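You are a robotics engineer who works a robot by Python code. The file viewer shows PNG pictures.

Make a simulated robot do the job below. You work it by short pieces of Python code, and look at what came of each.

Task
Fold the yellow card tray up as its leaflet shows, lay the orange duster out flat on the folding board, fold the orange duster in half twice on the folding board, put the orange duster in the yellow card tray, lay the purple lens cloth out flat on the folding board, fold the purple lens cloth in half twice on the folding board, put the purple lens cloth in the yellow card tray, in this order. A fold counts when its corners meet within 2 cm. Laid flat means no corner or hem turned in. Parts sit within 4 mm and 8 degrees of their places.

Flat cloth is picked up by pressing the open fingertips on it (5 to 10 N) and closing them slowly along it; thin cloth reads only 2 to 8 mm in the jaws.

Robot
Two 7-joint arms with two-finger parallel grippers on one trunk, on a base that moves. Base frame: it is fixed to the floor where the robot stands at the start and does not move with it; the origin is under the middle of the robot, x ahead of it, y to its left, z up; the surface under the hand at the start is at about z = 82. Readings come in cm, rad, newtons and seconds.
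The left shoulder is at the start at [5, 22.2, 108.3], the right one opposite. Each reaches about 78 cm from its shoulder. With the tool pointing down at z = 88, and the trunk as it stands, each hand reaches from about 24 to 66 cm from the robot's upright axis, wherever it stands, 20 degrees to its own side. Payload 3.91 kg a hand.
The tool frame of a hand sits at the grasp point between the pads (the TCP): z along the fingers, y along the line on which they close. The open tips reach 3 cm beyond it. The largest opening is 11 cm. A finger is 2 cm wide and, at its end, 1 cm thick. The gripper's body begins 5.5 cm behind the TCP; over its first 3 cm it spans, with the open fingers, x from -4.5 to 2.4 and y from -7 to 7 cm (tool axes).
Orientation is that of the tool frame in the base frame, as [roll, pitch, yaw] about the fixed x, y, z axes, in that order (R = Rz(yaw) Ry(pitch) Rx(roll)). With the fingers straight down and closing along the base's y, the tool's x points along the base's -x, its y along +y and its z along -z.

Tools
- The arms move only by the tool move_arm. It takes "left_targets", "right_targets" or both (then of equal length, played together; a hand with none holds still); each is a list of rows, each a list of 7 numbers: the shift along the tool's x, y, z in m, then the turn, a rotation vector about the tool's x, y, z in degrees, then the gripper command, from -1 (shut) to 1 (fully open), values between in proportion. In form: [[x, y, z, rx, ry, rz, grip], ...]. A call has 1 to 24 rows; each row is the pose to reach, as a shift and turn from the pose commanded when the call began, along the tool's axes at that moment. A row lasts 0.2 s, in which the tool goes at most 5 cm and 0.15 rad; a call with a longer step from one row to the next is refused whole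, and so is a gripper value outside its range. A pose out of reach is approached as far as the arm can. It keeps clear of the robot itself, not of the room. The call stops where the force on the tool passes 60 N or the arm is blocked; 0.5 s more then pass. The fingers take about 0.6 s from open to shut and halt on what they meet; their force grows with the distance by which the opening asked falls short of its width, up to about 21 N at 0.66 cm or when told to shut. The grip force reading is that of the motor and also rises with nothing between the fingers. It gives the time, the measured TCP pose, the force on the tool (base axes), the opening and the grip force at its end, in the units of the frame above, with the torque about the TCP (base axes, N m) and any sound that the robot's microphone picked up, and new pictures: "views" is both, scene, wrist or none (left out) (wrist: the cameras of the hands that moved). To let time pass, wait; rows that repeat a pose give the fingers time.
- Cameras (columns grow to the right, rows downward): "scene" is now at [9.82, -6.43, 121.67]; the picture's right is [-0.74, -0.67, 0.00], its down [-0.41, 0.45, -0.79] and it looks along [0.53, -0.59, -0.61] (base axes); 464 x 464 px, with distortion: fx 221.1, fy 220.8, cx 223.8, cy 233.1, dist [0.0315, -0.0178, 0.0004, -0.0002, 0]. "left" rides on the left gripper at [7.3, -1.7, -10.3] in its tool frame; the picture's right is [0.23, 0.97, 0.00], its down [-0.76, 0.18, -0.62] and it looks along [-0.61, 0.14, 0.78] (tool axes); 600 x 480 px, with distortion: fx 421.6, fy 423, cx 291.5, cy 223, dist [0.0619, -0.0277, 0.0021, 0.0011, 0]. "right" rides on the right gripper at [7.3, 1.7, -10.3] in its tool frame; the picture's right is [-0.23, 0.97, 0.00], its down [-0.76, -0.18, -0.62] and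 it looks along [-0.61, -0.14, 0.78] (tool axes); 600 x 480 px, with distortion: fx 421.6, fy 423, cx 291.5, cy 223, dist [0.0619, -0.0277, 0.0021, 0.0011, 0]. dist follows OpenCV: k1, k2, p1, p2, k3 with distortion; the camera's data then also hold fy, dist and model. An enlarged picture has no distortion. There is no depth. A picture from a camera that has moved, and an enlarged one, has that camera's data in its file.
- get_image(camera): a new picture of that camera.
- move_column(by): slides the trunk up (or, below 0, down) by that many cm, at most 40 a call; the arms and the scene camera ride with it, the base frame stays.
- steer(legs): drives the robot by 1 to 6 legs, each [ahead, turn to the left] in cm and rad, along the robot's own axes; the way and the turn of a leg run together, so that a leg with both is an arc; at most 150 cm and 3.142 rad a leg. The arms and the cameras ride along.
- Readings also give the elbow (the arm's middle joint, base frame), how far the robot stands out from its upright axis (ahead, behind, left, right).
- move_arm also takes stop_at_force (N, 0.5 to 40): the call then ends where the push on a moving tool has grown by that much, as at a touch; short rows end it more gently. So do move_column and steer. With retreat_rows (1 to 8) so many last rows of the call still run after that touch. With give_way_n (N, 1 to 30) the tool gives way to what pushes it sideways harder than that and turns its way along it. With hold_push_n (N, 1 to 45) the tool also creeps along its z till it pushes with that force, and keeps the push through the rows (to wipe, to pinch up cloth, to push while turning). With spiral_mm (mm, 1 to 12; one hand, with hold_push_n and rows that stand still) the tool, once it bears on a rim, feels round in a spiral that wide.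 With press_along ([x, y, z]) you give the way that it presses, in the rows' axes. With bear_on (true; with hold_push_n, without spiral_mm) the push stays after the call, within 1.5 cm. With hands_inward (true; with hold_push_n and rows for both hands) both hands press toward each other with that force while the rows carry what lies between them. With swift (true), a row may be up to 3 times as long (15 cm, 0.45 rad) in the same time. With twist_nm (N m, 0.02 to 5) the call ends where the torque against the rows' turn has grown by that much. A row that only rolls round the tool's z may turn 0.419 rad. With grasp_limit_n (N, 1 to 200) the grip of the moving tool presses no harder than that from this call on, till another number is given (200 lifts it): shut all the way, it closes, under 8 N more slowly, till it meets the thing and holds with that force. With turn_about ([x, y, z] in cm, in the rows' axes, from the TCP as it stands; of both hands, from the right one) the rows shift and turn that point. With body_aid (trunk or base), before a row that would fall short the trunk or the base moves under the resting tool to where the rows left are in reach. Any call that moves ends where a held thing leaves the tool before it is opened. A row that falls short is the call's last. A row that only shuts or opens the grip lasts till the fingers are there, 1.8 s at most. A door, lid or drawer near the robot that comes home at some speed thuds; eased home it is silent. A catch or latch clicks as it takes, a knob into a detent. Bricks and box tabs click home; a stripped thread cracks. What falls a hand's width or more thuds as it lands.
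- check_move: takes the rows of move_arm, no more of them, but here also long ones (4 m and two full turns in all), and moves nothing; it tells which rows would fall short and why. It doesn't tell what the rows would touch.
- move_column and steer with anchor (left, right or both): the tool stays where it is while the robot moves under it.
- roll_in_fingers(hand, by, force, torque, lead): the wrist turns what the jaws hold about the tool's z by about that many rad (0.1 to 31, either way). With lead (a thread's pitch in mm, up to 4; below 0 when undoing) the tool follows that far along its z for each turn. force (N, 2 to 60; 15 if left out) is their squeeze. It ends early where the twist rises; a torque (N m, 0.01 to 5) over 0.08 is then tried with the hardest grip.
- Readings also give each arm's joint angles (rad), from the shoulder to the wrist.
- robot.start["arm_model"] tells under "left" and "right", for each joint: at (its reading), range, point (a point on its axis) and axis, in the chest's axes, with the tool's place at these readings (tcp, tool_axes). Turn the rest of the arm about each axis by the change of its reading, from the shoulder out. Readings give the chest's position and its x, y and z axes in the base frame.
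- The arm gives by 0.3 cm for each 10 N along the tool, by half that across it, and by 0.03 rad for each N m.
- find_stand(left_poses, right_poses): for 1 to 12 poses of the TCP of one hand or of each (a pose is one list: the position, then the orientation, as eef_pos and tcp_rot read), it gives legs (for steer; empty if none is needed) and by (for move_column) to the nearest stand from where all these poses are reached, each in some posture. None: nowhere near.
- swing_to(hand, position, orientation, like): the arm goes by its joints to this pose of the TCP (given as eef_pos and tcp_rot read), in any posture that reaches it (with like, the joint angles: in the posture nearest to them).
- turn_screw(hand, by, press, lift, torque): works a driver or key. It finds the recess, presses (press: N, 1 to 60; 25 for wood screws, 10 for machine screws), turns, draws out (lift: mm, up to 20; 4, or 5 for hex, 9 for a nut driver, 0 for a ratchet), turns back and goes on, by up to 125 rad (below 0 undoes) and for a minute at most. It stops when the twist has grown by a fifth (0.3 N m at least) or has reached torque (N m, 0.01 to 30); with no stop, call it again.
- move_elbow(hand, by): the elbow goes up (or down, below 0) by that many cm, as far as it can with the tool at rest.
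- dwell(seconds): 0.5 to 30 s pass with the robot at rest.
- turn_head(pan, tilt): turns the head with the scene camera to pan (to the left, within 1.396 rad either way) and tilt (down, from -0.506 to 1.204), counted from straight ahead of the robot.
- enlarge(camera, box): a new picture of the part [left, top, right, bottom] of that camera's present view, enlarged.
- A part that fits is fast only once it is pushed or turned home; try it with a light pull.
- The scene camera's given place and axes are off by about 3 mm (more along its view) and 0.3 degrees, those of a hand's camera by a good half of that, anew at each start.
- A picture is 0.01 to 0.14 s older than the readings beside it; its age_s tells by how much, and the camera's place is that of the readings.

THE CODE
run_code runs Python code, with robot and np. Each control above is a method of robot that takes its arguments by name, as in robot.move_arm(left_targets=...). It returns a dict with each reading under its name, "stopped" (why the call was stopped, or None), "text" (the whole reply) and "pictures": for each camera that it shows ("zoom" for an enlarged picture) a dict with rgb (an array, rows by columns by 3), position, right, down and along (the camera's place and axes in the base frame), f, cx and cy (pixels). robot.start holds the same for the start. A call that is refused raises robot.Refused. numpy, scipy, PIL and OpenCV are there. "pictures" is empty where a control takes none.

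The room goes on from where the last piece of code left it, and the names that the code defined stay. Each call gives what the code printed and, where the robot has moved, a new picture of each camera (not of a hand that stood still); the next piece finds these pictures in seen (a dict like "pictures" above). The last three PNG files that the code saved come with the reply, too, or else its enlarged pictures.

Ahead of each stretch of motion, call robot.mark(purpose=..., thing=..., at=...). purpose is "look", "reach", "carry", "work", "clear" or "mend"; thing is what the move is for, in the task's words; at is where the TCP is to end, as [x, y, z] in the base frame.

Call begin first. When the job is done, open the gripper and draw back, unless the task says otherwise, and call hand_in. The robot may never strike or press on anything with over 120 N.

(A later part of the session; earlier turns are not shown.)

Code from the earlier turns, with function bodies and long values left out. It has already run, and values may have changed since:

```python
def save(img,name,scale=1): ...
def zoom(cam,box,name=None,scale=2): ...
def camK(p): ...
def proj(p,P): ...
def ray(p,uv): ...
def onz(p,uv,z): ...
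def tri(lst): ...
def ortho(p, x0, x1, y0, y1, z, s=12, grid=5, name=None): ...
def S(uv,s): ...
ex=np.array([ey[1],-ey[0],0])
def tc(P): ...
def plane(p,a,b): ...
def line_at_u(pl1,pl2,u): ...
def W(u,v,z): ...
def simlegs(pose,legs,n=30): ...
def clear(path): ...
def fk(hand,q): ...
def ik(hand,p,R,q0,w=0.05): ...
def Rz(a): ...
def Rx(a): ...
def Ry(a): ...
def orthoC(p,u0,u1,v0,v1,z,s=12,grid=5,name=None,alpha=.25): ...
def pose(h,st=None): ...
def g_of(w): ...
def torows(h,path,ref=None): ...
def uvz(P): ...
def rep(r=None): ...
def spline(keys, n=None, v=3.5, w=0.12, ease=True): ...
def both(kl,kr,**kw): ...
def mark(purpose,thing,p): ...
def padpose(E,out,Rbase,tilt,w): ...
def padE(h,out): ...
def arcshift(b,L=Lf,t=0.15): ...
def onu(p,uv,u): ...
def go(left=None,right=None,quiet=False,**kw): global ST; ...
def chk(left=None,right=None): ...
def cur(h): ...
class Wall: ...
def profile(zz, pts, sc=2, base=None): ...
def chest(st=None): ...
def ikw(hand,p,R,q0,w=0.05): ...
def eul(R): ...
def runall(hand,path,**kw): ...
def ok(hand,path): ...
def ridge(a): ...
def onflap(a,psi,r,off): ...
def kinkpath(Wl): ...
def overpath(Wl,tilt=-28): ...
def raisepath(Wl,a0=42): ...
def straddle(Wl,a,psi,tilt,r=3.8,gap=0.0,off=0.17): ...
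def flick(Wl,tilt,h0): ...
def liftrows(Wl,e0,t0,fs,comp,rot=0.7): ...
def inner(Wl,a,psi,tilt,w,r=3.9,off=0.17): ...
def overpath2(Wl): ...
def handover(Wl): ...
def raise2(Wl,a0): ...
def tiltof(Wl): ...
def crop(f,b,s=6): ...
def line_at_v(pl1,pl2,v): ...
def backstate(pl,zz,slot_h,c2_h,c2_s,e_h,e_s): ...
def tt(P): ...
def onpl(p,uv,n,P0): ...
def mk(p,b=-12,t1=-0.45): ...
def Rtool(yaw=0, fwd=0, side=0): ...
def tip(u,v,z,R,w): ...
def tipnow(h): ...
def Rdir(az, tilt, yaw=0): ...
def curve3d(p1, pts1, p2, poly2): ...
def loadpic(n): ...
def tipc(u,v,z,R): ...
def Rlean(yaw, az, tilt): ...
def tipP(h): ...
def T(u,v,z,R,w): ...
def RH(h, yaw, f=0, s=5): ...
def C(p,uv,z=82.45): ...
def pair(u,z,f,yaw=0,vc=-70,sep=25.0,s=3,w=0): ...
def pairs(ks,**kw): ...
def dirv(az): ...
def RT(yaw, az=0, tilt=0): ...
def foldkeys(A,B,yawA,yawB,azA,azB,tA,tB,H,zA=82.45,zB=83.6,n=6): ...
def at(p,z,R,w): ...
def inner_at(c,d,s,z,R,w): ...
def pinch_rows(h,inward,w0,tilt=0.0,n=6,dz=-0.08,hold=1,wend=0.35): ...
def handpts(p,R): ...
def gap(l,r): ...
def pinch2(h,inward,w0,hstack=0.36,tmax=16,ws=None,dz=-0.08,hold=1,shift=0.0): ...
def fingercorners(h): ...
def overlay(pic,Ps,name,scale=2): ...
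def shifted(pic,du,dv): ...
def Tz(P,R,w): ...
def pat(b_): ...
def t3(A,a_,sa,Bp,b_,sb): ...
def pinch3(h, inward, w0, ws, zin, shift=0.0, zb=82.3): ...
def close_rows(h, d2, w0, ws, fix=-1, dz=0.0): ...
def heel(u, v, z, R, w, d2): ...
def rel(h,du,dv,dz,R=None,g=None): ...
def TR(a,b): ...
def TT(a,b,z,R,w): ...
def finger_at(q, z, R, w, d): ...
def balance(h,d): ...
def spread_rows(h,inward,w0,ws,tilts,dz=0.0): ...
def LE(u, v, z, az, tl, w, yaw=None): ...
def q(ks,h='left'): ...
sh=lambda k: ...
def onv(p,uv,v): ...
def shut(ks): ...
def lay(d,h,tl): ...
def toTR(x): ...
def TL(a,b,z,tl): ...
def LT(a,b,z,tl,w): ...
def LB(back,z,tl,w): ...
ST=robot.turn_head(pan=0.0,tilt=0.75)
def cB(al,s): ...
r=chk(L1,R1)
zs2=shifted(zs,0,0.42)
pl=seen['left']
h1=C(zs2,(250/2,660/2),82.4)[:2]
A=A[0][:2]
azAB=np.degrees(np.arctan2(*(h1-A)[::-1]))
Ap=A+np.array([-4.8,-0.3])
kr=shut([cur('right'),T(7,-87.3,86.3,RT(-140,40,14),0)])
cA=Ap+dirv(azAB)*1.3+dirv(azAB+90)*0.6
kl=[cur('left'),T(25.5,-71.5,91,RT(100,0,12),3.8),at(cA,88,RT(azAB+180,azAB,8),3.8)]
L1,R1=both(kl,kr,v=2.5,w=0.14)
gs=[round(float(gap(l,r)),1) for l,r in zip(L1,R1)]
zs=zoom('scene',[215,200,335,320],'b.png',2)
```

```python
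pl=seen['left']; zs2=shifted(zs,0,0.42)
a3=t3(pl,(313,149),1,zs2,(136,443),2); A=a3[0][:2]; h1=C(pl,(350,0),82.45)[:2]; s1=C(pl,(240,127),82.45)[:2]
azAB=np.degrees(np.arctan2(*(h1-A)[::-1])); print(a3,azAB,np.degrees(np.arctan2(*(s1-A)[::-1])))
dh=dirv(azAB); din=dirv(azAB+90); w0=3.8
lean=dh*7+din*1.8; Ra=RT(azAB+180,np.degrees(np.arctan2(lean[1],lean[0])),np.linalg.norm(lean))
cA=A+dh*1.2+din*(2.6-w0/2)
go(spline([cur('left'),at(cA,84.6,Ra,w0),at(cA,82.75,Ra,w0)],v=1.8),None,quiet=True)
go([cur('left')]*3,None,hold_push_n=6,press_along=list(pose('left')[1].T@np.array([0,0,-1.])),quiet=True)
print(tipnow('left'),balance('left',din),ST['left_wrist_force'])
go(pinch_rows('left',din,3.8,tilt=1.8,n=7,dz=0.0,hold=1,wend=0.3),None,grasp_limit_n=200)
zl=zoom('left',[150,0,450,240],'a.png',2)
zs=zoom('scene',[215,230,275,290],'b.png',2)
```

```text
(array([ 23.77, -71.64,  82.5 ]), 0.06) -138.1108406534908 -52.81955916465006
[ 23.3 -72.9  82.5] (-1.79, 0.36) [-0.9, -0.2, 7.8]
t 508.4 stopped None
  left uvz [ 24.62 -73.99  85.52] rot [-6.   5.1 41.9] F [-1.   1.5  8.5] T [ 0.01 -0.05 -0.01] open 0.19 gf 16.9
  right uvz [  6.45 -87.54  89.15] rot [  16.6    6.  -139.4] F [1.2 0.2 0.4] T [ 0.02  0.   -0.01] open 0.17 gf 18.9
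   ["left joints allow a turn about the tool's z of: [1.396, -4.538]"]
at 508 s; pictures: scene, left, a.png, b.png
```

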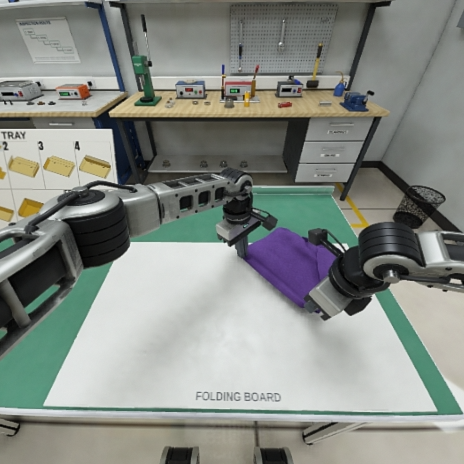

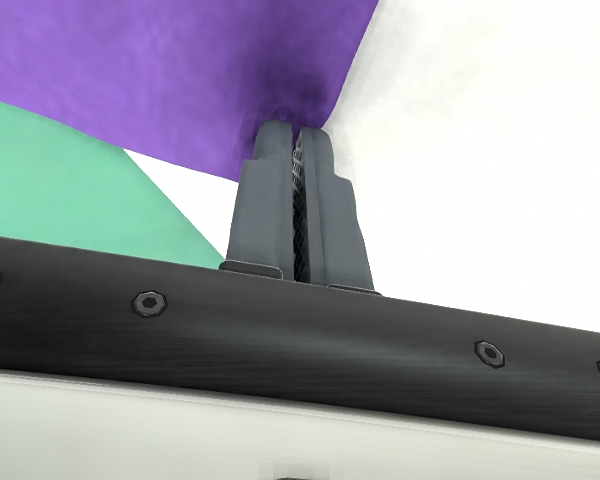

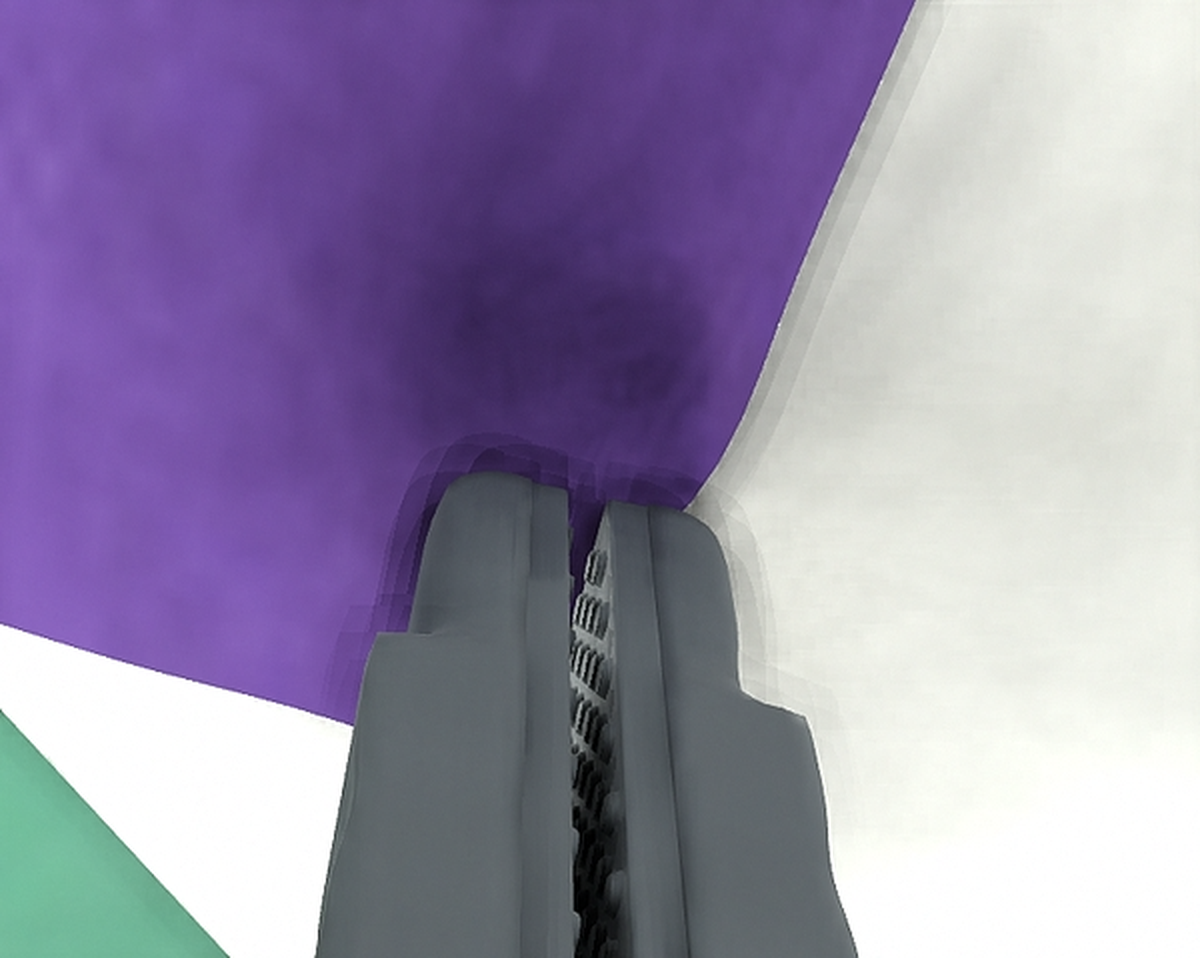

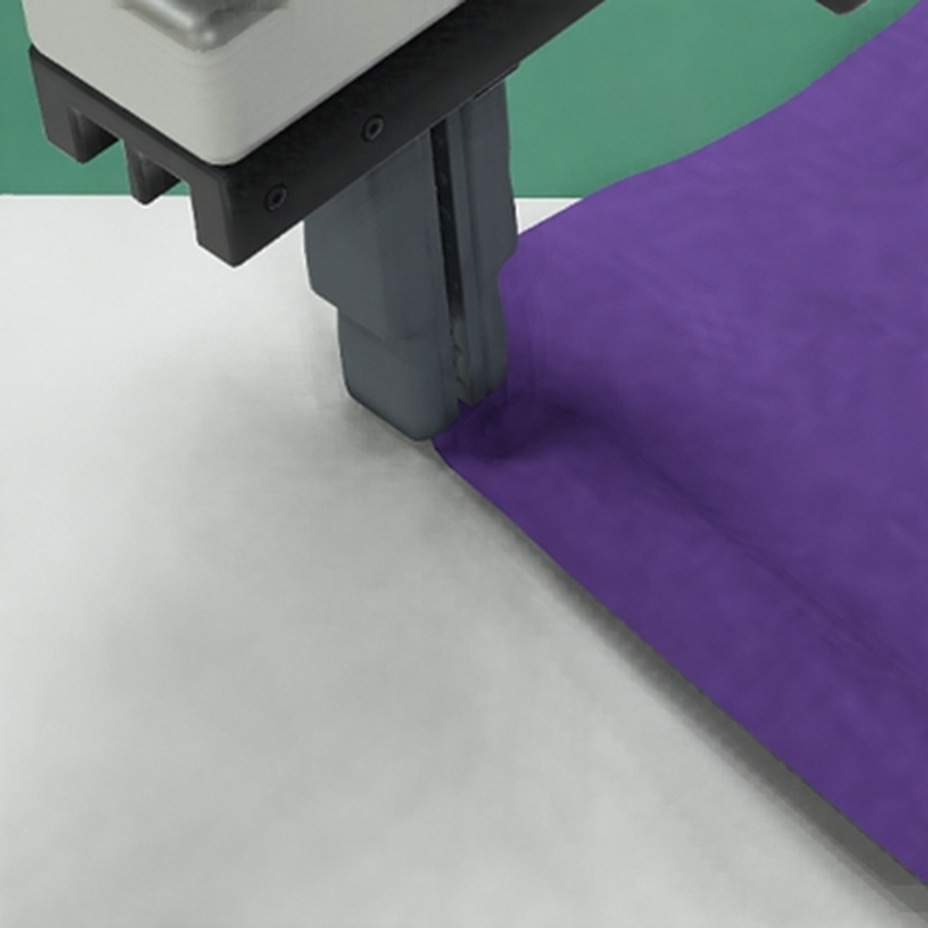

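```python
tl_,tr_=tipnow('left'),tipnow('right'); print(tl_,tr_,np.linalg.norm(tl_-tr_))
SEP=21.8
ks=[pair(16.3,87.5,0,-52,-80.6,SEP,10),pair(18.5,96,0,-38,-79.5,SEP,10),pair(21,104,3,-18,-75.5,SEP,10),pair(22,110.5,5,0,-71,SEP,10)]
ks=[tuple(shut(k)) for k in ks]
L1,R1=pairs(ks,v=2.6)
print(len(L1),[round(float(gap(l,r)),1) for l,r in zip(L1,R1)])
print([round(float(np.linalg.norm(l[0]+3*l[1][:,2]-r[0]-3*r[1][:,2])),1) for l,r in zip(L1,R1)])
r=chk(L1,R1)
```

```text
[ 24.49 -74.38  82.55] [  7.   -87.09  86.23] 21.931406703629392
17 [6.6, 6.2, 6.0, 5.8, 5.9, 6.1, 6.1, 5.8, 5.7, 5.8, 6.0, 6.3, 6.5, 6.5, 6.6, 6.6, 6.7]
[21.8, 21.5, 21.2, 21.0, 21.1, 21.3, 21.2, 21.0, 20.9, 20.9, 21.2, 21.5, 21.6, 21.7, 21.7, 21.7, 21.8]
every row is in reach
at 508 s; pictures: scene
```

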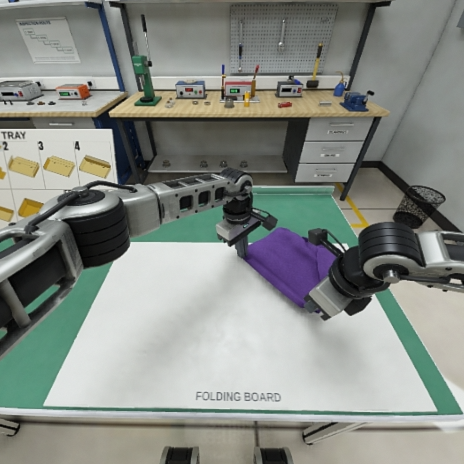

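```python
mark('carry','purple lens cloth',ks[-1][0][0])
go(L1,R1)
zs=zoom('scene',[150,110,330,290],'b.png',2)
```

```text
t 512.3 stopped None
  left uvz [ 21.88 -59.78 113.01] rot [-11.5   3.8  88.8] F [-0.9 -0.4 -0.8] T [-0.   -0.03 -0.01] open 0.19 gf 17.0
  right uvz [ 21.88 -82.3  113.2 ] rot [ 11.6   4.  -89.6] F [-0.5  0.7  0.2] T [-0.03  0.01 -0.02] open 0.17 gf 18.9
   ["left joints allow a turn about the tool's z of: [2.269, -3.665]", "right joints allow a turn about the tool's z of: [3.665, -2.269]"]
at 513 s; pictures: scene, right, left, b.png
```

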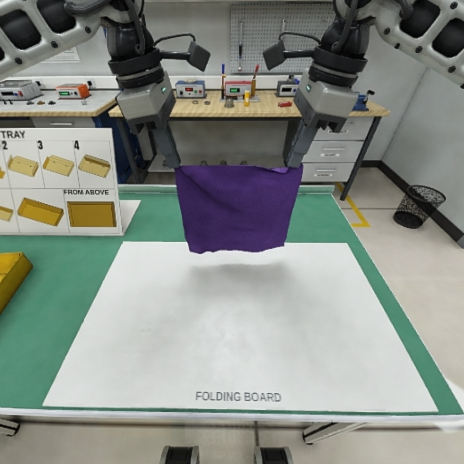

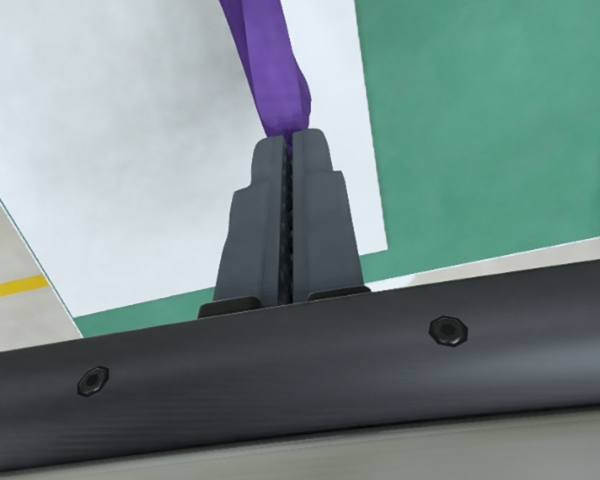

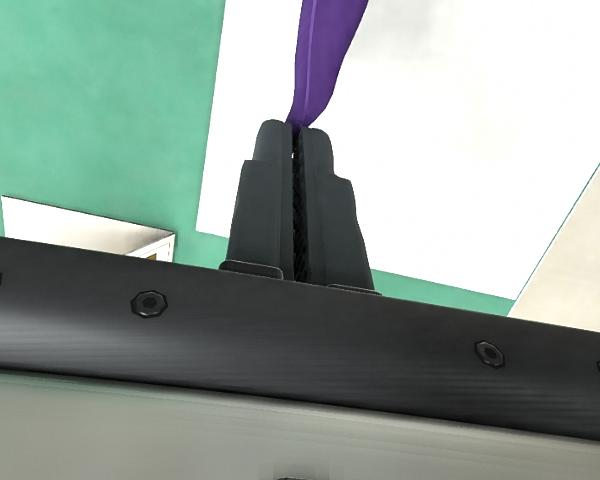

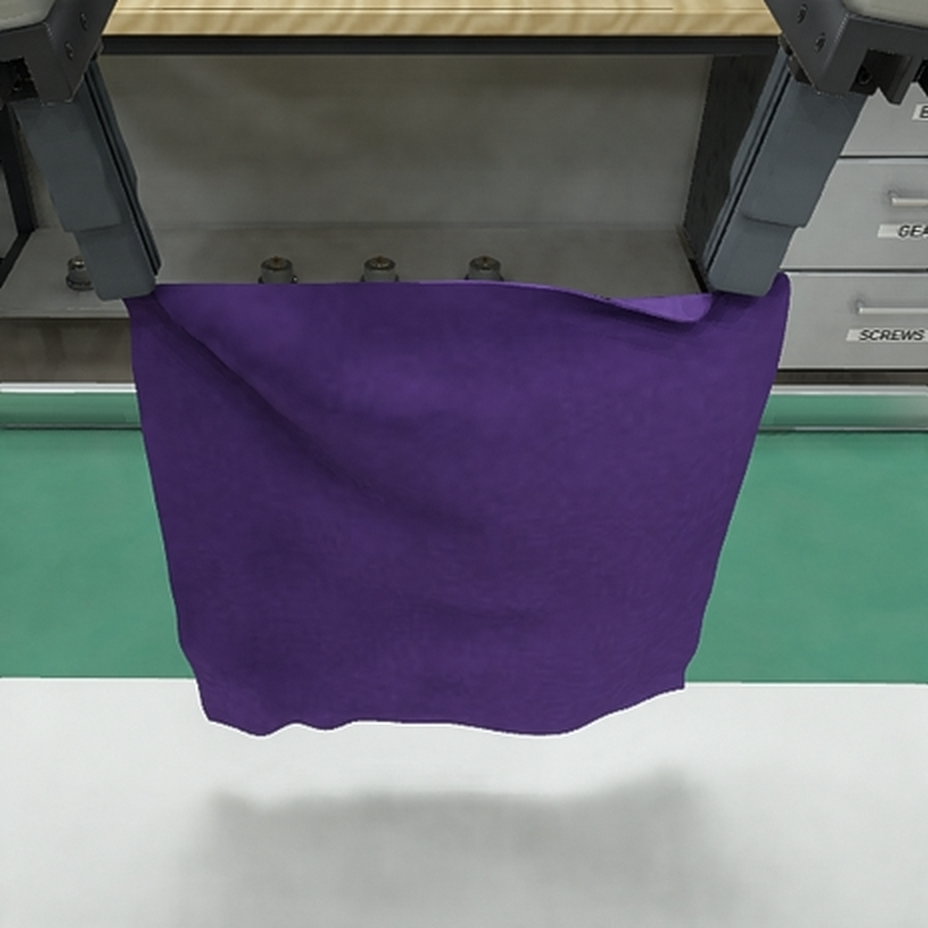

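```python
import inspect
ps=robot.get_image(camera='scene')['pictures']['scene']
pl=robot.get_image(camera='left')['pictures']['left']
pr=robot.get_image(camera='right')['pictures']['right']
from PIL import Image
Image.fromarray(ps['rgb']).resize((928,928)).save('/tmp/s.png')
Image.fromarray(pl['rgb']).save('/tmp/l.png')
Image.fromarray(pr['rgb']).save('/tmp/r.png')
print(tipnow('left'),tipnow('right'))
print(ST['text'])
```

```text
[ 22.13 -60.28 110.06] [ 22.13 -81.79 110.26]
time: 512.3
left_eef_pos: [50.72, -90.07, 113.01]
left_tcp_rot: [-3.054, -0.169, -1.821]
left_wrist_force: [-1.0, -0.2, -0.8]
left_torque: [-0.01, -0.03, -0.01]
left_opening: 0.19
left_finger_force: 17.0
left_joint angles: [1.817, 0.487, -1.433, 1.388, -1.361, 1.669, -0.641]
left_elbow: [37.29, -62.09, 123.35]
right_eef_pos: [45.65, -112.02, 113.2]
right_tcp_rot: [3.057, -0.173, 1.353]
right_wrist_force: [-0.3, 0.8, 0.2]
right_torque: [-0.03, 0.02, -0.02]
right_opening: 0.17
right_finger_force: 18.9
right_joint angles: [1.738, 0.534, -1.304, 1.407, -1.438, 1.752, -0.651]
right_elbow: [21.48, -130.42, 121.28]
left joints allow a turn about the tool's z of: [2.269, -3.665]
right joints allow a turn about the tool's z of: [3.665, -2.269]
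trunk travel left (down, up): [-40.6, 7.6]
robot x, y, heading: [-1.31, -88.23, -0.221]
stands out: [55.9, 29.3, 41.0, 42.7]
chest position: [-1.04, -88.57, 116.45]
chest axes: [[0.9748, -0.2229, 0.0], [0.2229, 0.9748, 0.0001], [0.0, -0.0001, 1.0]]
head pan, tilt: [0.002, 0.749]
at 514 s; pictures: s.png, l.png, r.png
```

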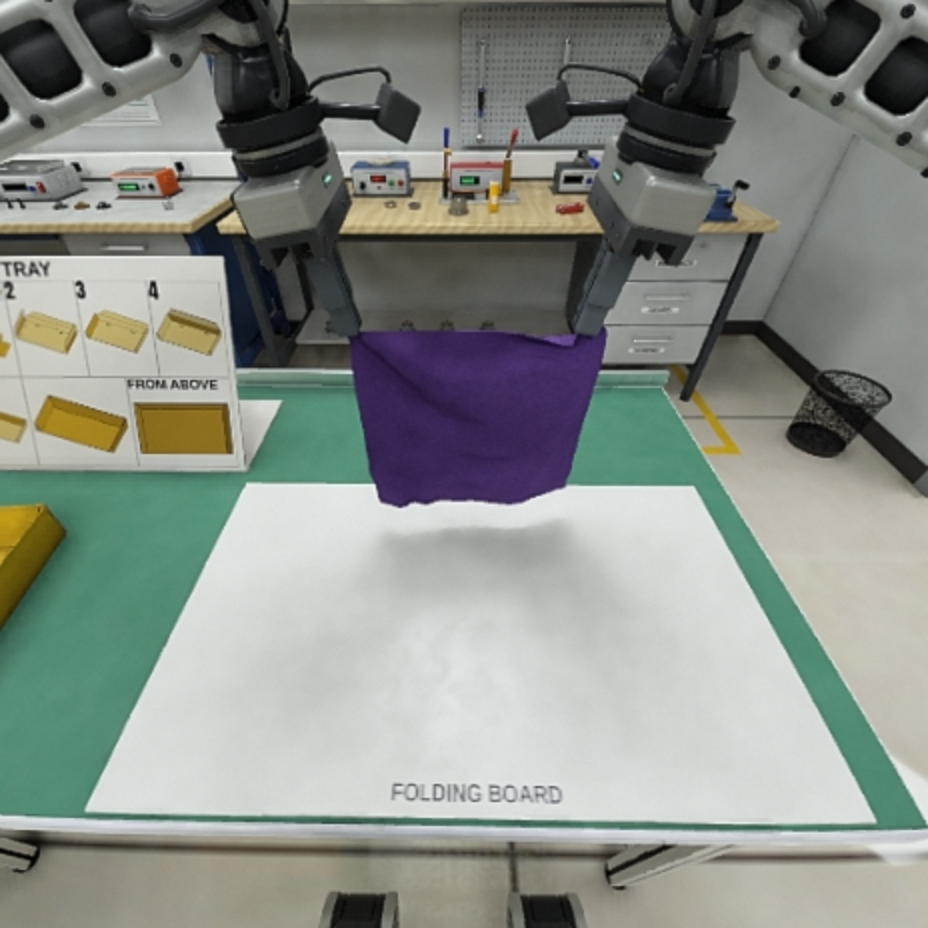

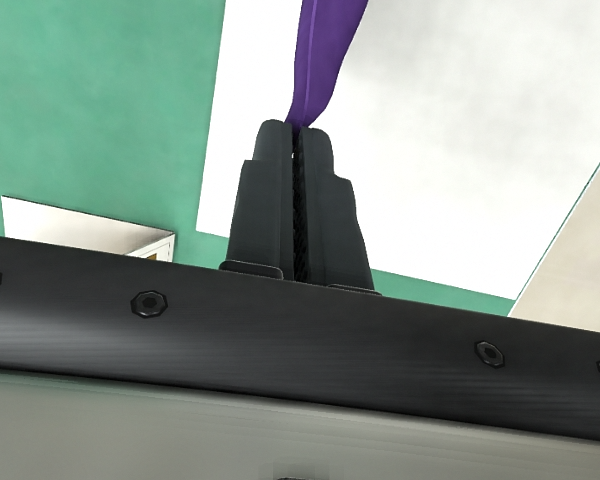

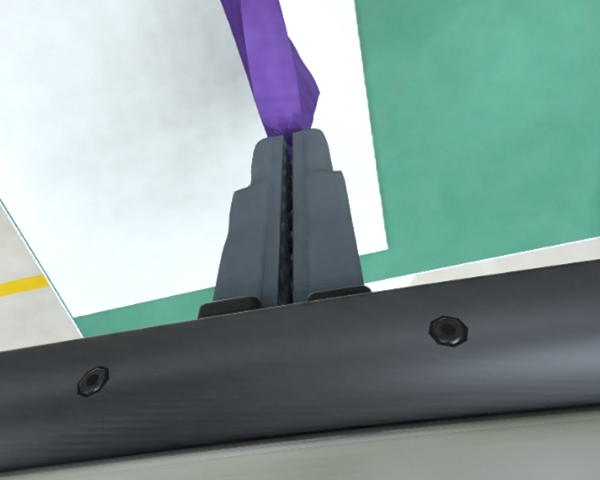

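```python
z=zoom('scene',[165,150,315,270],'/tmp/z.png',2)
print(z['rgb'].shape)
S=shifted(ps,0,0.42)
def onu(p,uv,u):
    a=C(p,uv,80.0); b=C(p,uv,84.0); t=(u-a[0])/(b[0]-a[0]); return (a+(b-a)*t).round(2)
for px in [(380,500),(397,506),(440,500),(480,502),(520,503),(545,492),(566,487),(352,336),(605,330)]:
    print(px,onu(S,(px[0]/2,px[1]/2),22.3))
for u,zz,f in [(28.5,109,5),(31,109,8),(20,100,-5),(10,92,-15),(-1,83.6,-25),(-2,83.6,-25)]:
    k=pair(u,zz,f,0,-71,SEP,10); print(u,zz,f,q([k[0]],'left'),q([k[1]],'right'))
print(RH('left',0,10,0)[:,2]@ex)
```

```text
(464, 464, 3)
(380, 500) [ 22.3  -60.59  86.72]
(397, 506) [ 22.3  -62.71  85.57]
(440, 500) [ 22.3  -68.36  86.74]
(480, 502) [ 22.3  -73.54  86.38]
(520, 503) [ 22.3  -78.75  86.22]
(545, 492) [ 22.3  -81.68  88.29]
(566, 487) [ 22.3  -84.16  89.23]
(352, 336) [ 22.3  -60.39 109.47]
(605, 330) [ 22.3  -83.89 110.08]
28.5 109 5 OK OK
31 109 8 OK OK
20 100 -5 OK OK
10 92 -15 OK OK
-1 83.6 -25 OK OK
-2 83.6 -25 OK OK
0.17364817766693036
at 514 s; pictures: scene, z.png
```

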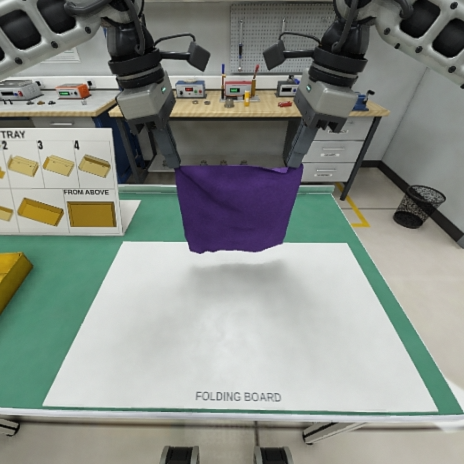

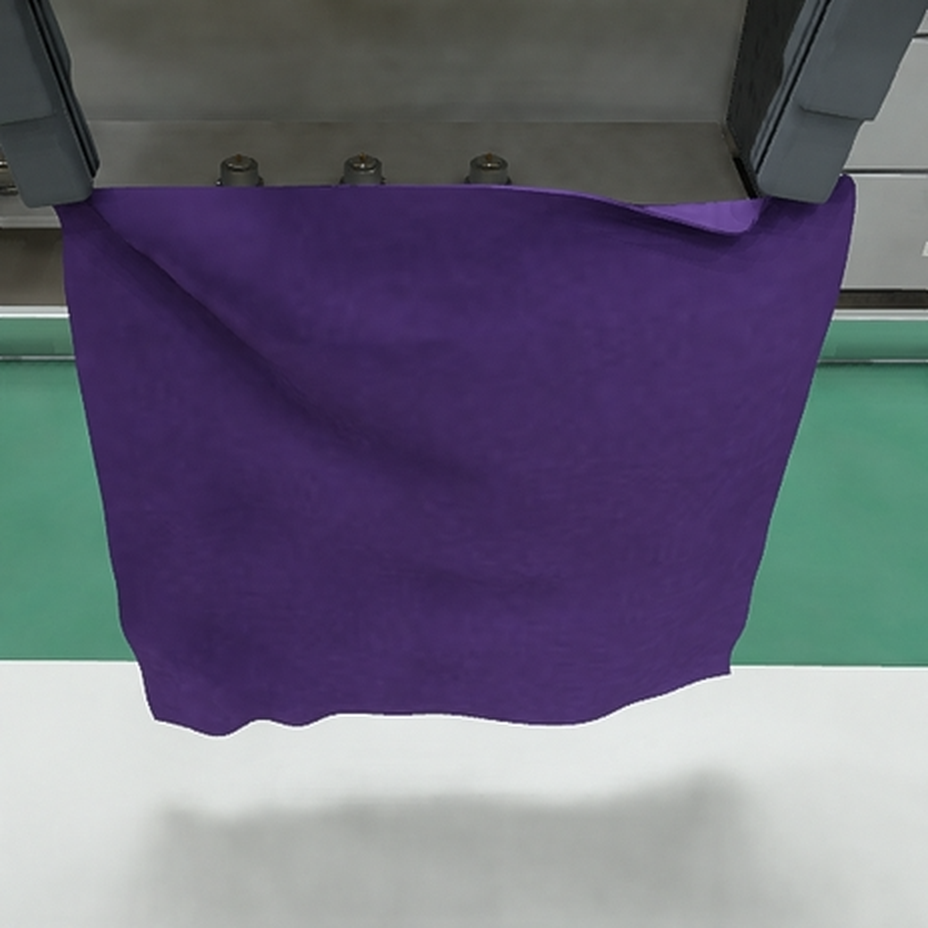

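```python
def K(u,z,f,s=10): return pair(u,z,f,0,-71,SEP,s)
k1=[K(26,110,6),K(29,108.6,8)]
k2=[K(27.5,106.9,8),K(23.5,104.6,8),K(17.5,100.5,10),K(10.5,94.3,14),K(4.5,88.0,19),K(0.5,84.6,22)]
l,r=pairs(k1+k2,v=2.6)
print(len(l),min(gap(a,b) for a,b in zip(l,r)))
for kk in k1+k2+[K(0,83.5,25),K(-1,83.5,25),K(1,83.5,25)]:
    print(q([kk[0]],'left'),q([kk[1]],'right'))
print(q(l[:24],'left'),q(r[:24],'right'))
```

```text
22 6.711951050838052
OK OK
OK OK
OK OK
OK OK
OK OK
OK OK
OK OK
OK right hand would fall short: row 1 (row 1: joint 4 at its end (1 is at the shoulder); short by 2.5 cm and 0.017 rad; the last pose is in reach with th
OK right hand would fall short: row 1 (row 1: joint 4 at its end (1 is at the shoulder); short by 4.4 cm and 0.052 rad; the last pose is in reach with th
left hand would fall short: row 1 (row 1: joint 4 at its end (1 is at the shoulder); short by 4.4 cm and 0.052 rad; the last pose is in reach with the right hand would fall short: row 1 (row 1: joint 4 at its end (1 is at the shoulder); short by 6.8 cm and 0.07 rad; the last pose is in reach with the
OK right hand would fall short: row 1 (row 1: joint 4 at its end (1 is at the shoulder); short by 1.1 cm and 0.017 rad; the last pose is in reach with th
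OK right hand would fall short: row 21, 22 (row 21: joint 4 at its end (1 is at the shoulder); short by 0.5 cm and 0.0 rad; the last pose is in reach wit
at 514 s; pictures: scene
```

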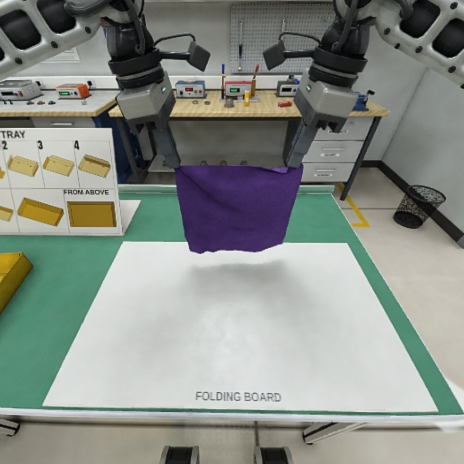

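```python
for vc in (-71,-70):
  for u in (0,1,2):
    for f in (12,16,20,24):
        for s in (10,7):
            kk=pair(u,83.6,f,0,vc,SEP,s)
            print(vc,u,f,s,q([kk[0]],'left')[:2],q([kk[1]],'right')[:2],round(gap(*kk),1),end=' | ')
    print()
```

```text
-71 0 12 10 OK OK 6.7 | -71 0 12 7 OK OK 5.4 | -71 0 16 10 OK OK 6.7 | -71 0 16 7 OK OK 5.4 | -71 0 20 10 OK OK 6.7 | -71 0 20 7 OK OK 5.4 | -71 0 24 10 OK ri 6.7 | -71 0 24 7 OK ri 5.4 | 
-71 1 12 10 OK OK 6.7 | -71 1 12 7 OK OK 5.4 | -71 1 16 10 OK OK 6.7 | -71 1 16 7 OK OK 5.4 | -71 1 20 10 OK OK 6.7 | -71 1 20 7 OK OK 5.4 | -71 1 24 10 OK OK 6.7 | -71 1 24 7 OK OK 5.4 | 
-71 2 12 10 OK OK 6.7 | -71 2 12 7 OK OK 5.4 | -71 2 16 10 OK OK 6.7 | -71 2 16 7 OK OK 5.4 | -71 2 20 10 OK OK 6.7 | -71 2 20 7 OK OK 5.4 | -71 2 24 10 OK OK 6.7 | -71 2 24 7 OK OK 5.4 | 
-70 0 12 10 OK OK 6.7 | -70 0 12 7 OK OK 5.4 | -70 0 16 10 OK OK 6.7 | -70 0 16 7 OK OK 5.4 | -70 0 20 10 OK OK 6.7 | -70 0 20 7 OK OK 5.4 | -70 0 24 10 le ri 6.7 | -70 0 24 7 OK ri 5.4 | 
-70 1 12 10 OK OK 6.7 | -70 1 12 7 OK OK 5.4 | -70 1 16 10 OK OK 6.7 | -70 1 16 7 OK OK 5.4 | -70 1 20 10 OK OK 6.7 | -70 1 20 7 OK OK 5.4 | -70 1 24 10 OK OK 6.7 | -70 1 24 7 OK OK 5.4 | 
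-70 2 12 10 OK OK 6.7 | -70 2 12 7 OK OK 5.4 | -70 2 16 10 OK OK 6.7 | -70 2 16 7 OK OK 5.4 | -70 2 20 10 OK OK 6.7 | -70 2 20 7 OK OK 5.4 | -70 2 24 10 OK OK 6.7 | -70 2 24 7 OK OK 5.4 |
at 514 s; pictures: scene
```

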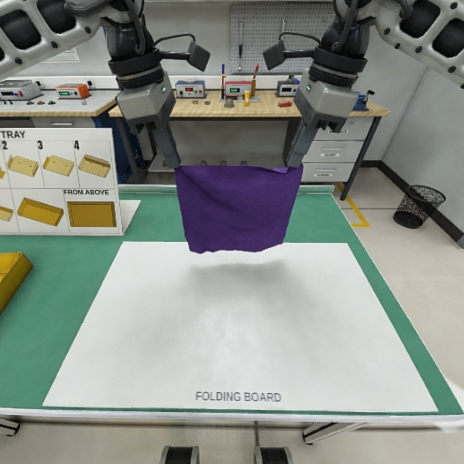

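```python
k1=[K(26,110,6),K(29,108.6,8)]
k2=[K(27.5,106.9,8),K(23.5,104.7,8),K(17.5,100.7,10),K(10.5,94.5,13),K(4.5,88.2,16),K(1.0,85.2,18)]
l,r=pairs(k1+k2,v=2.45)
l,r=shut(l),shut(r)
ok=(q(l,'left'),q(r,'right')); g=min(gap(a,b) for a,b in zip(l,r)); print(len(l),ok,g)
if ok==('OK','OK') and g>4 and len(l)<=24:
    mark('work','lay the purple lens cloth out flat',l[-1][0])
    go(l,r,grasp_limit_n=200)
    ps=robot.get_image(camera='scene')['pictures']['scene']
    zz=zoom('scene',[140,220,350,430],'/tmp/z.png',2)
```

```text
23 ('OK', 'OK') 6.711951050838053
t 518.8 stopped None
  left uvz [  0.14 -59.62  87.75] rot [-21.8  -6.1  87.2] F [-0.2  0.7  0.3] T [-0.01  0.02  0.  ] open 0.19 gf 16.8
  right uvz [ 2.000e-02 -8.220e+01  8.765e+01] rot [ 21.4  -6.3 -87.7] F [ 1.   0.1 -0.9] T [0.01 0.02 0.03] open 0.17 gf 18.2
   ["left joints allow a turn about the tool's z of: [3.84, -3.665]", "right joints allow a turn about the tool's z of: [3.84, -3.665]"]
at 519 s; pictures: scene, right, left, z.png
```

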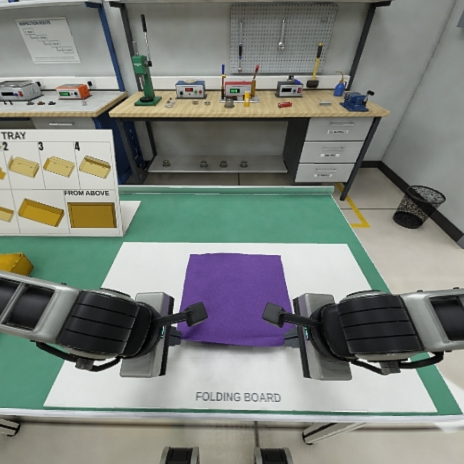

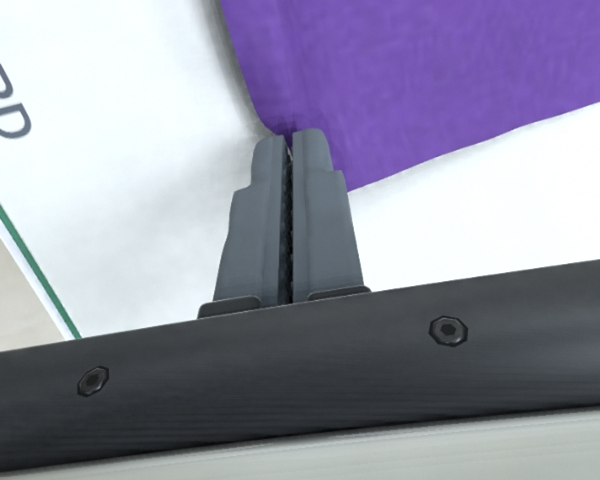

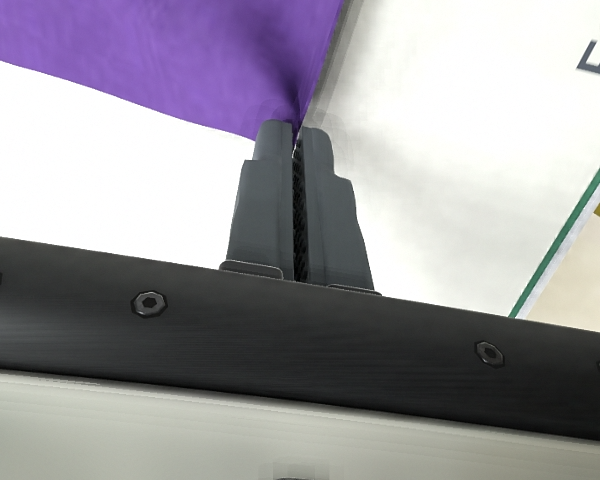

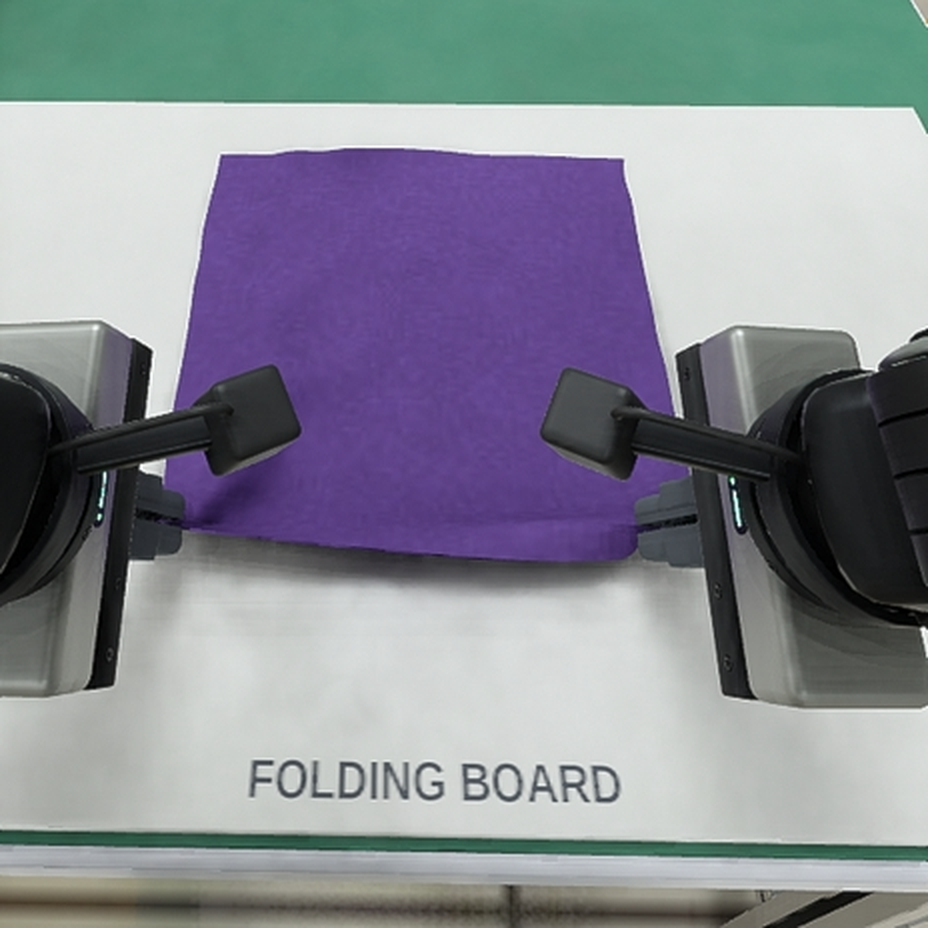

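```python
a=zoom('right',[180,20,420,260],None)
b=zoom('left',[180,20,420,260],None)
save(np.hstack([b['rgb'],a['rgb']]),'/tmp/a.png',1.3)
c=zoom('scene',[265,310,315,360]); d=zoom('scene',[160,310,210,360])
save(np.hstack([d['rgb'],c['rgb']]),'/tmp/b.png',1.3)
orthoC(shifted(zz,0,0.42),-6,31,-92,-52,82.4,s=20,name='/tmp/o.png');
```

```text
at 519 s; pictures: a.png, b.png, o.png
```

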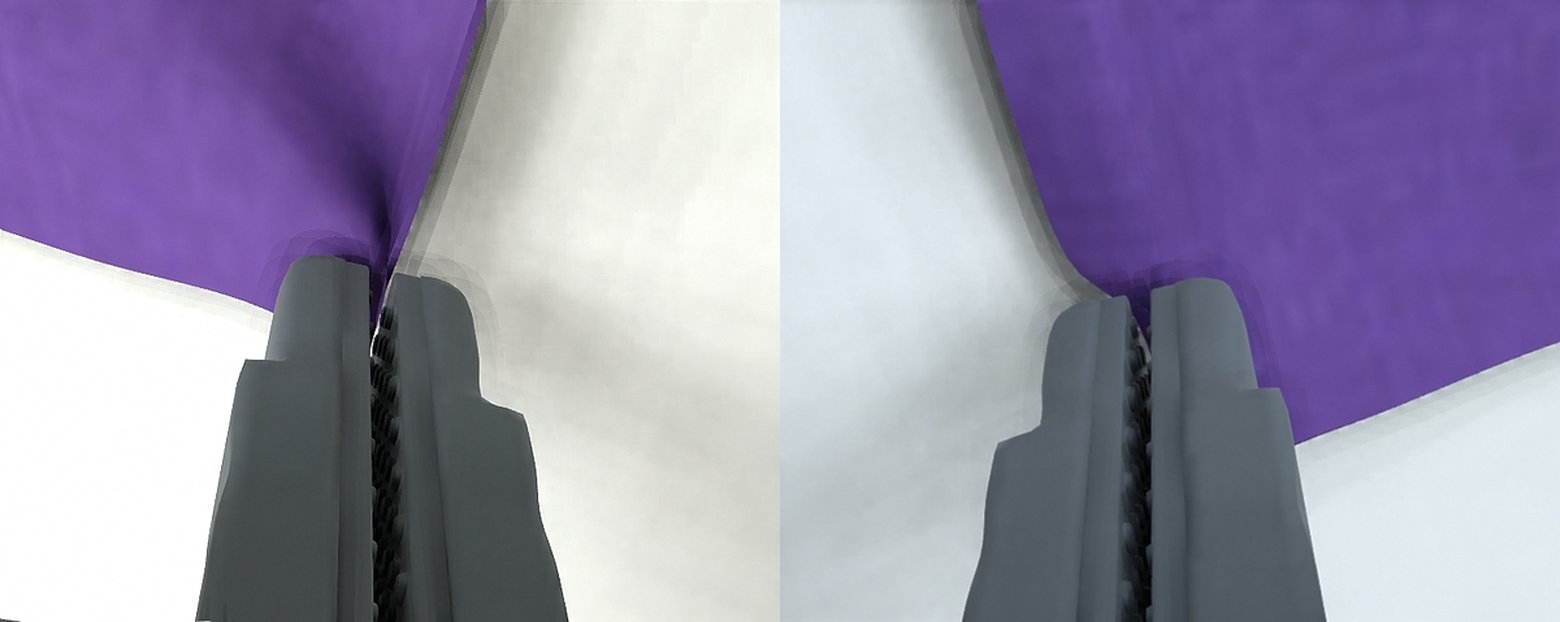

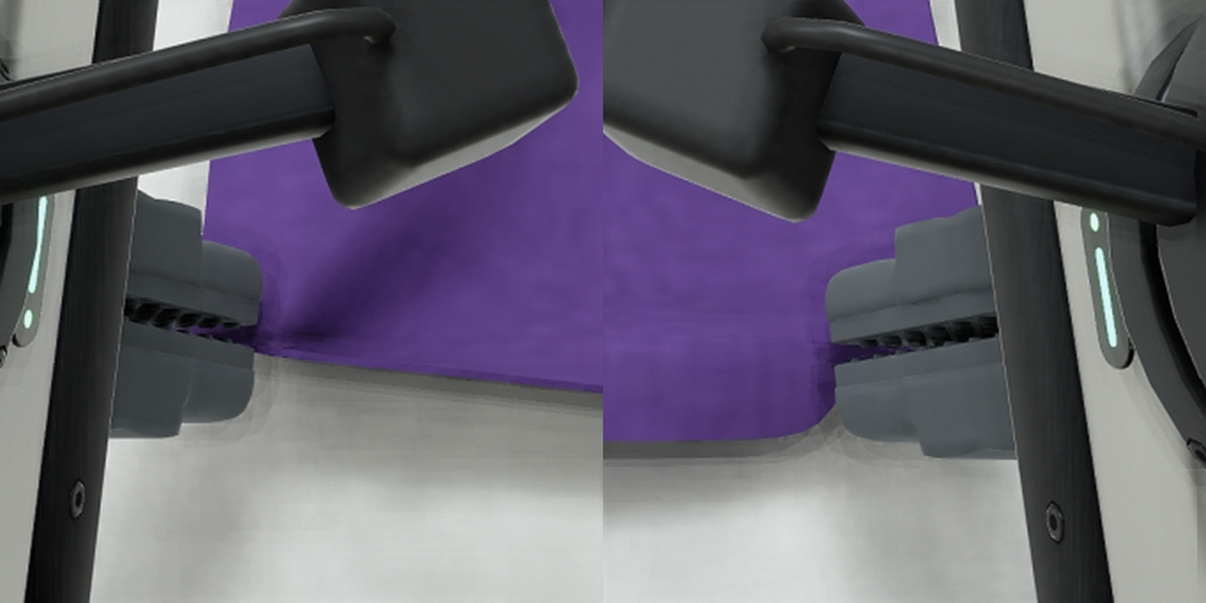

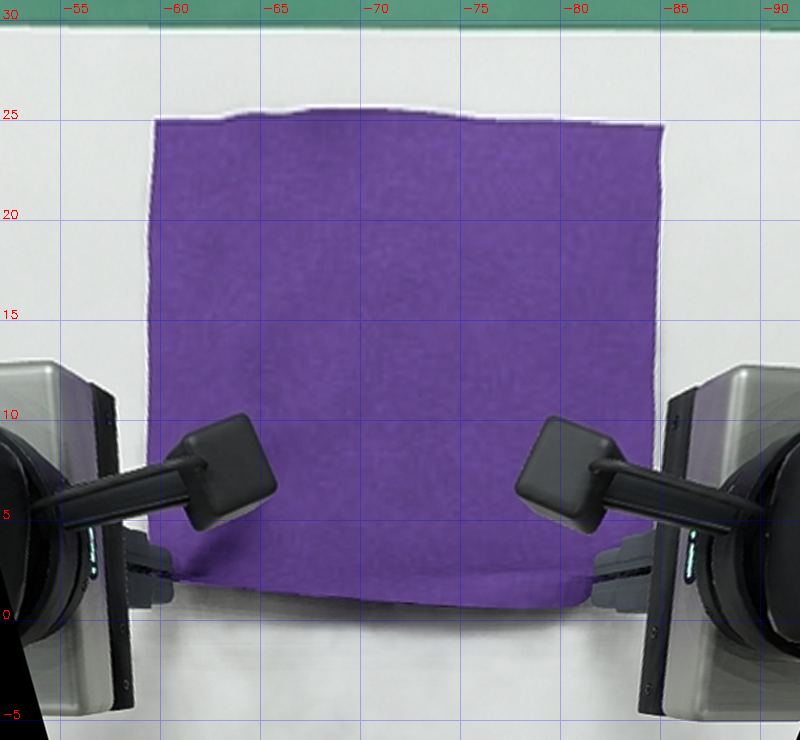

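```python
def Kw(u,z,f,w,sep=SEP): return pair(u,z,f,0,-71,sep,10,w)
l,r=pairs([K(0.3,83.6,19)],v=1.0); l,r=shut(l),shut(r)
print(len(l),q(l,'left'),q(r,'right'))
ks=[Kw(0.3,83.6,19,0.2),Kw(-0.9,83.7,15,1.8),Kw(-2.0,85.3,9,3.0),Kw(-1.0,90,4,3.8,SEP+3)]
kl=[k[0] for k in ks]+[T(6,-56,97,RT(108,-90,6),3.8)]
kr=[k[1] for k in ks]+[T(6,-88,97,RT(-108,90,6),3.8)]
l2,r2=both(kl,kr,v=2.2)
L=l+l2; R_=r+r2
ok=(q(L,'left'),q(R_,'right')); g=min(gap(a,b) for a,b in zip(L,R_)); print(len(L),ok,g)
if ok==('OK','OK') and g>4 and len(L)<=24:
    mark('work','lay the purple lens cloth out flat',l[-1][0])
    go(l,r,grasp_limit_n=200)
    mark('clear','purple lens cloth',l2[-1][0])
    go(l2,r2)
    zz=zoom('scene',[140,220,350,430],None)
    orthoC(shifted(zz,0,0.42),-6,31,-92,-52,82.4,s=20,name='/tmp/o.png');
```

```text
4 OK OK
16 ('OK', 'OK') 6.680607371522571
t 520.2 stopped None
  left uvz [ -0.58 -59.6   86.08] rot [-22.6  -6.8  86.9] F [-1.1  0.3  0.2] T [ 0.01 -0.02 -0.01] open 0.19 gf 17.4
  right uvz [ -0.71 -82.21  86.16] rot [ 21.9  -6.6 -87.6] F [0.8 0.2 0.5] T [-0.02  0.03 -0.01] open 0.17 gf 18.3
   ["left joints allow a turn about the tool's z of: [3.84, -3.665]", "right joints allow a turn about the tool's z of: [3.84, -3.665]"]
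t 523.1 stopped None
  left uvz [  6.06 -55.7   99.64] rot [ -3.7   6.1 107.6] F [-0.1  0.4  0.3] T [0.01 0.01 0.  ] open 3.82 gf 0.2
  right uvz [  6.07 -88.21  99.92] rot [   4.     5.7 -108.1] F [ 0.6  0.1 -0.2] T [ 0.04  0.01 -0.01] open 3.72 gf 0.0
   ["left joints allow a turn about the tool's z of: [2.967, -2.967]", "right joints allow a turn about the tool's z of: [2.967, -2.967]"]
at 523 s; pictures: scene, right, left, o.png
```

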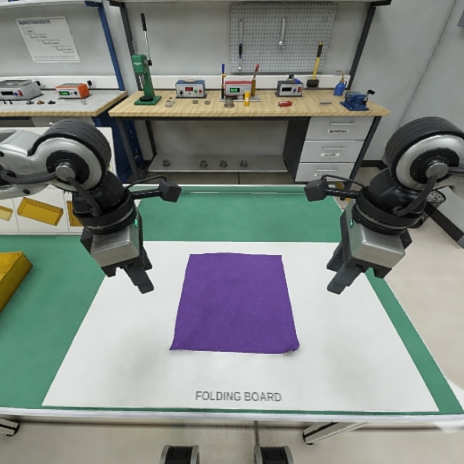

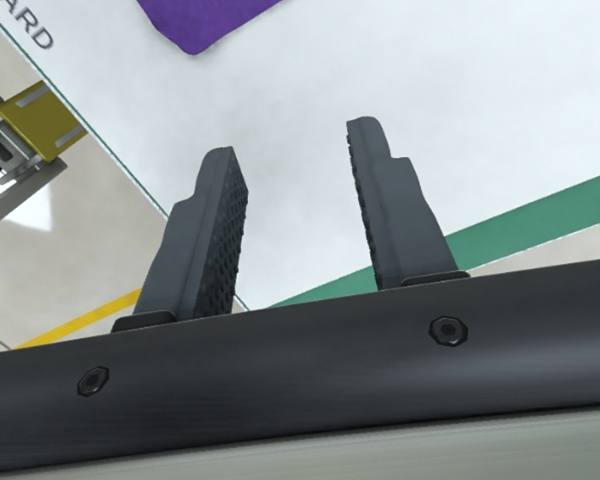

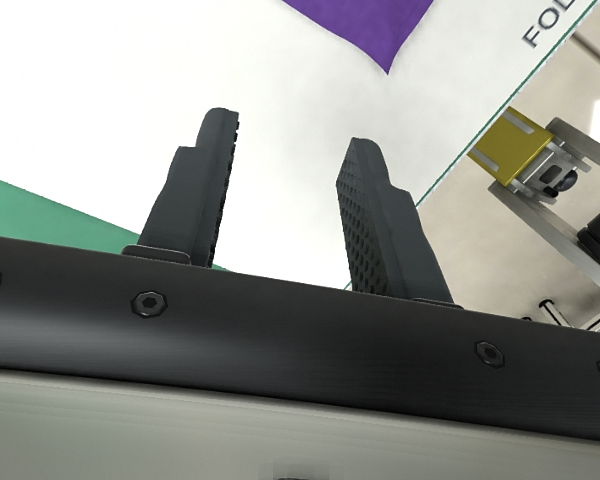

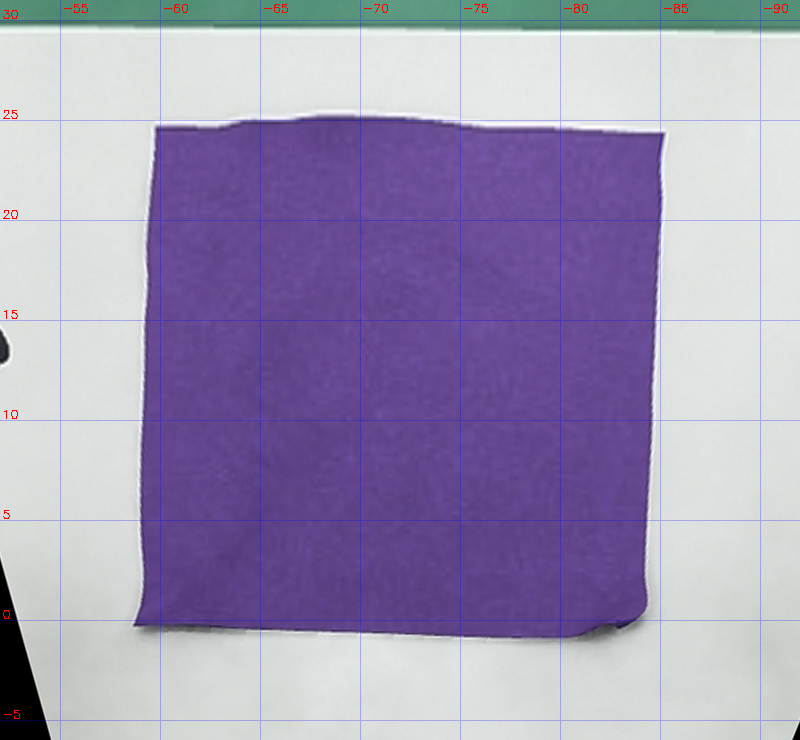

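```python
a=zoom('right',[130,0,250,90],None)
c=zoom('scene',[270,325,310,365])
print(a['rgb'].shape,c['rgb'].shape)
save(a['rgb'],'/tmp/a.png',1.5); save(c['rgb'],'/tmp/b.png',1.8)
oa=orthoC(a,-4,5,-88,-77,82.4,s=60,grid=1); oc=orthoC(shifted(c,0,0.42),-4,5,-88,-77,82.4,s=60,grid=1)
save(np.hstack([oa,oc]),'/tmp/o.png')
```

```text
(479, 600, 3) (464, 464, 3)
at 523 s; pictures: a.png, b.png, o.png
```

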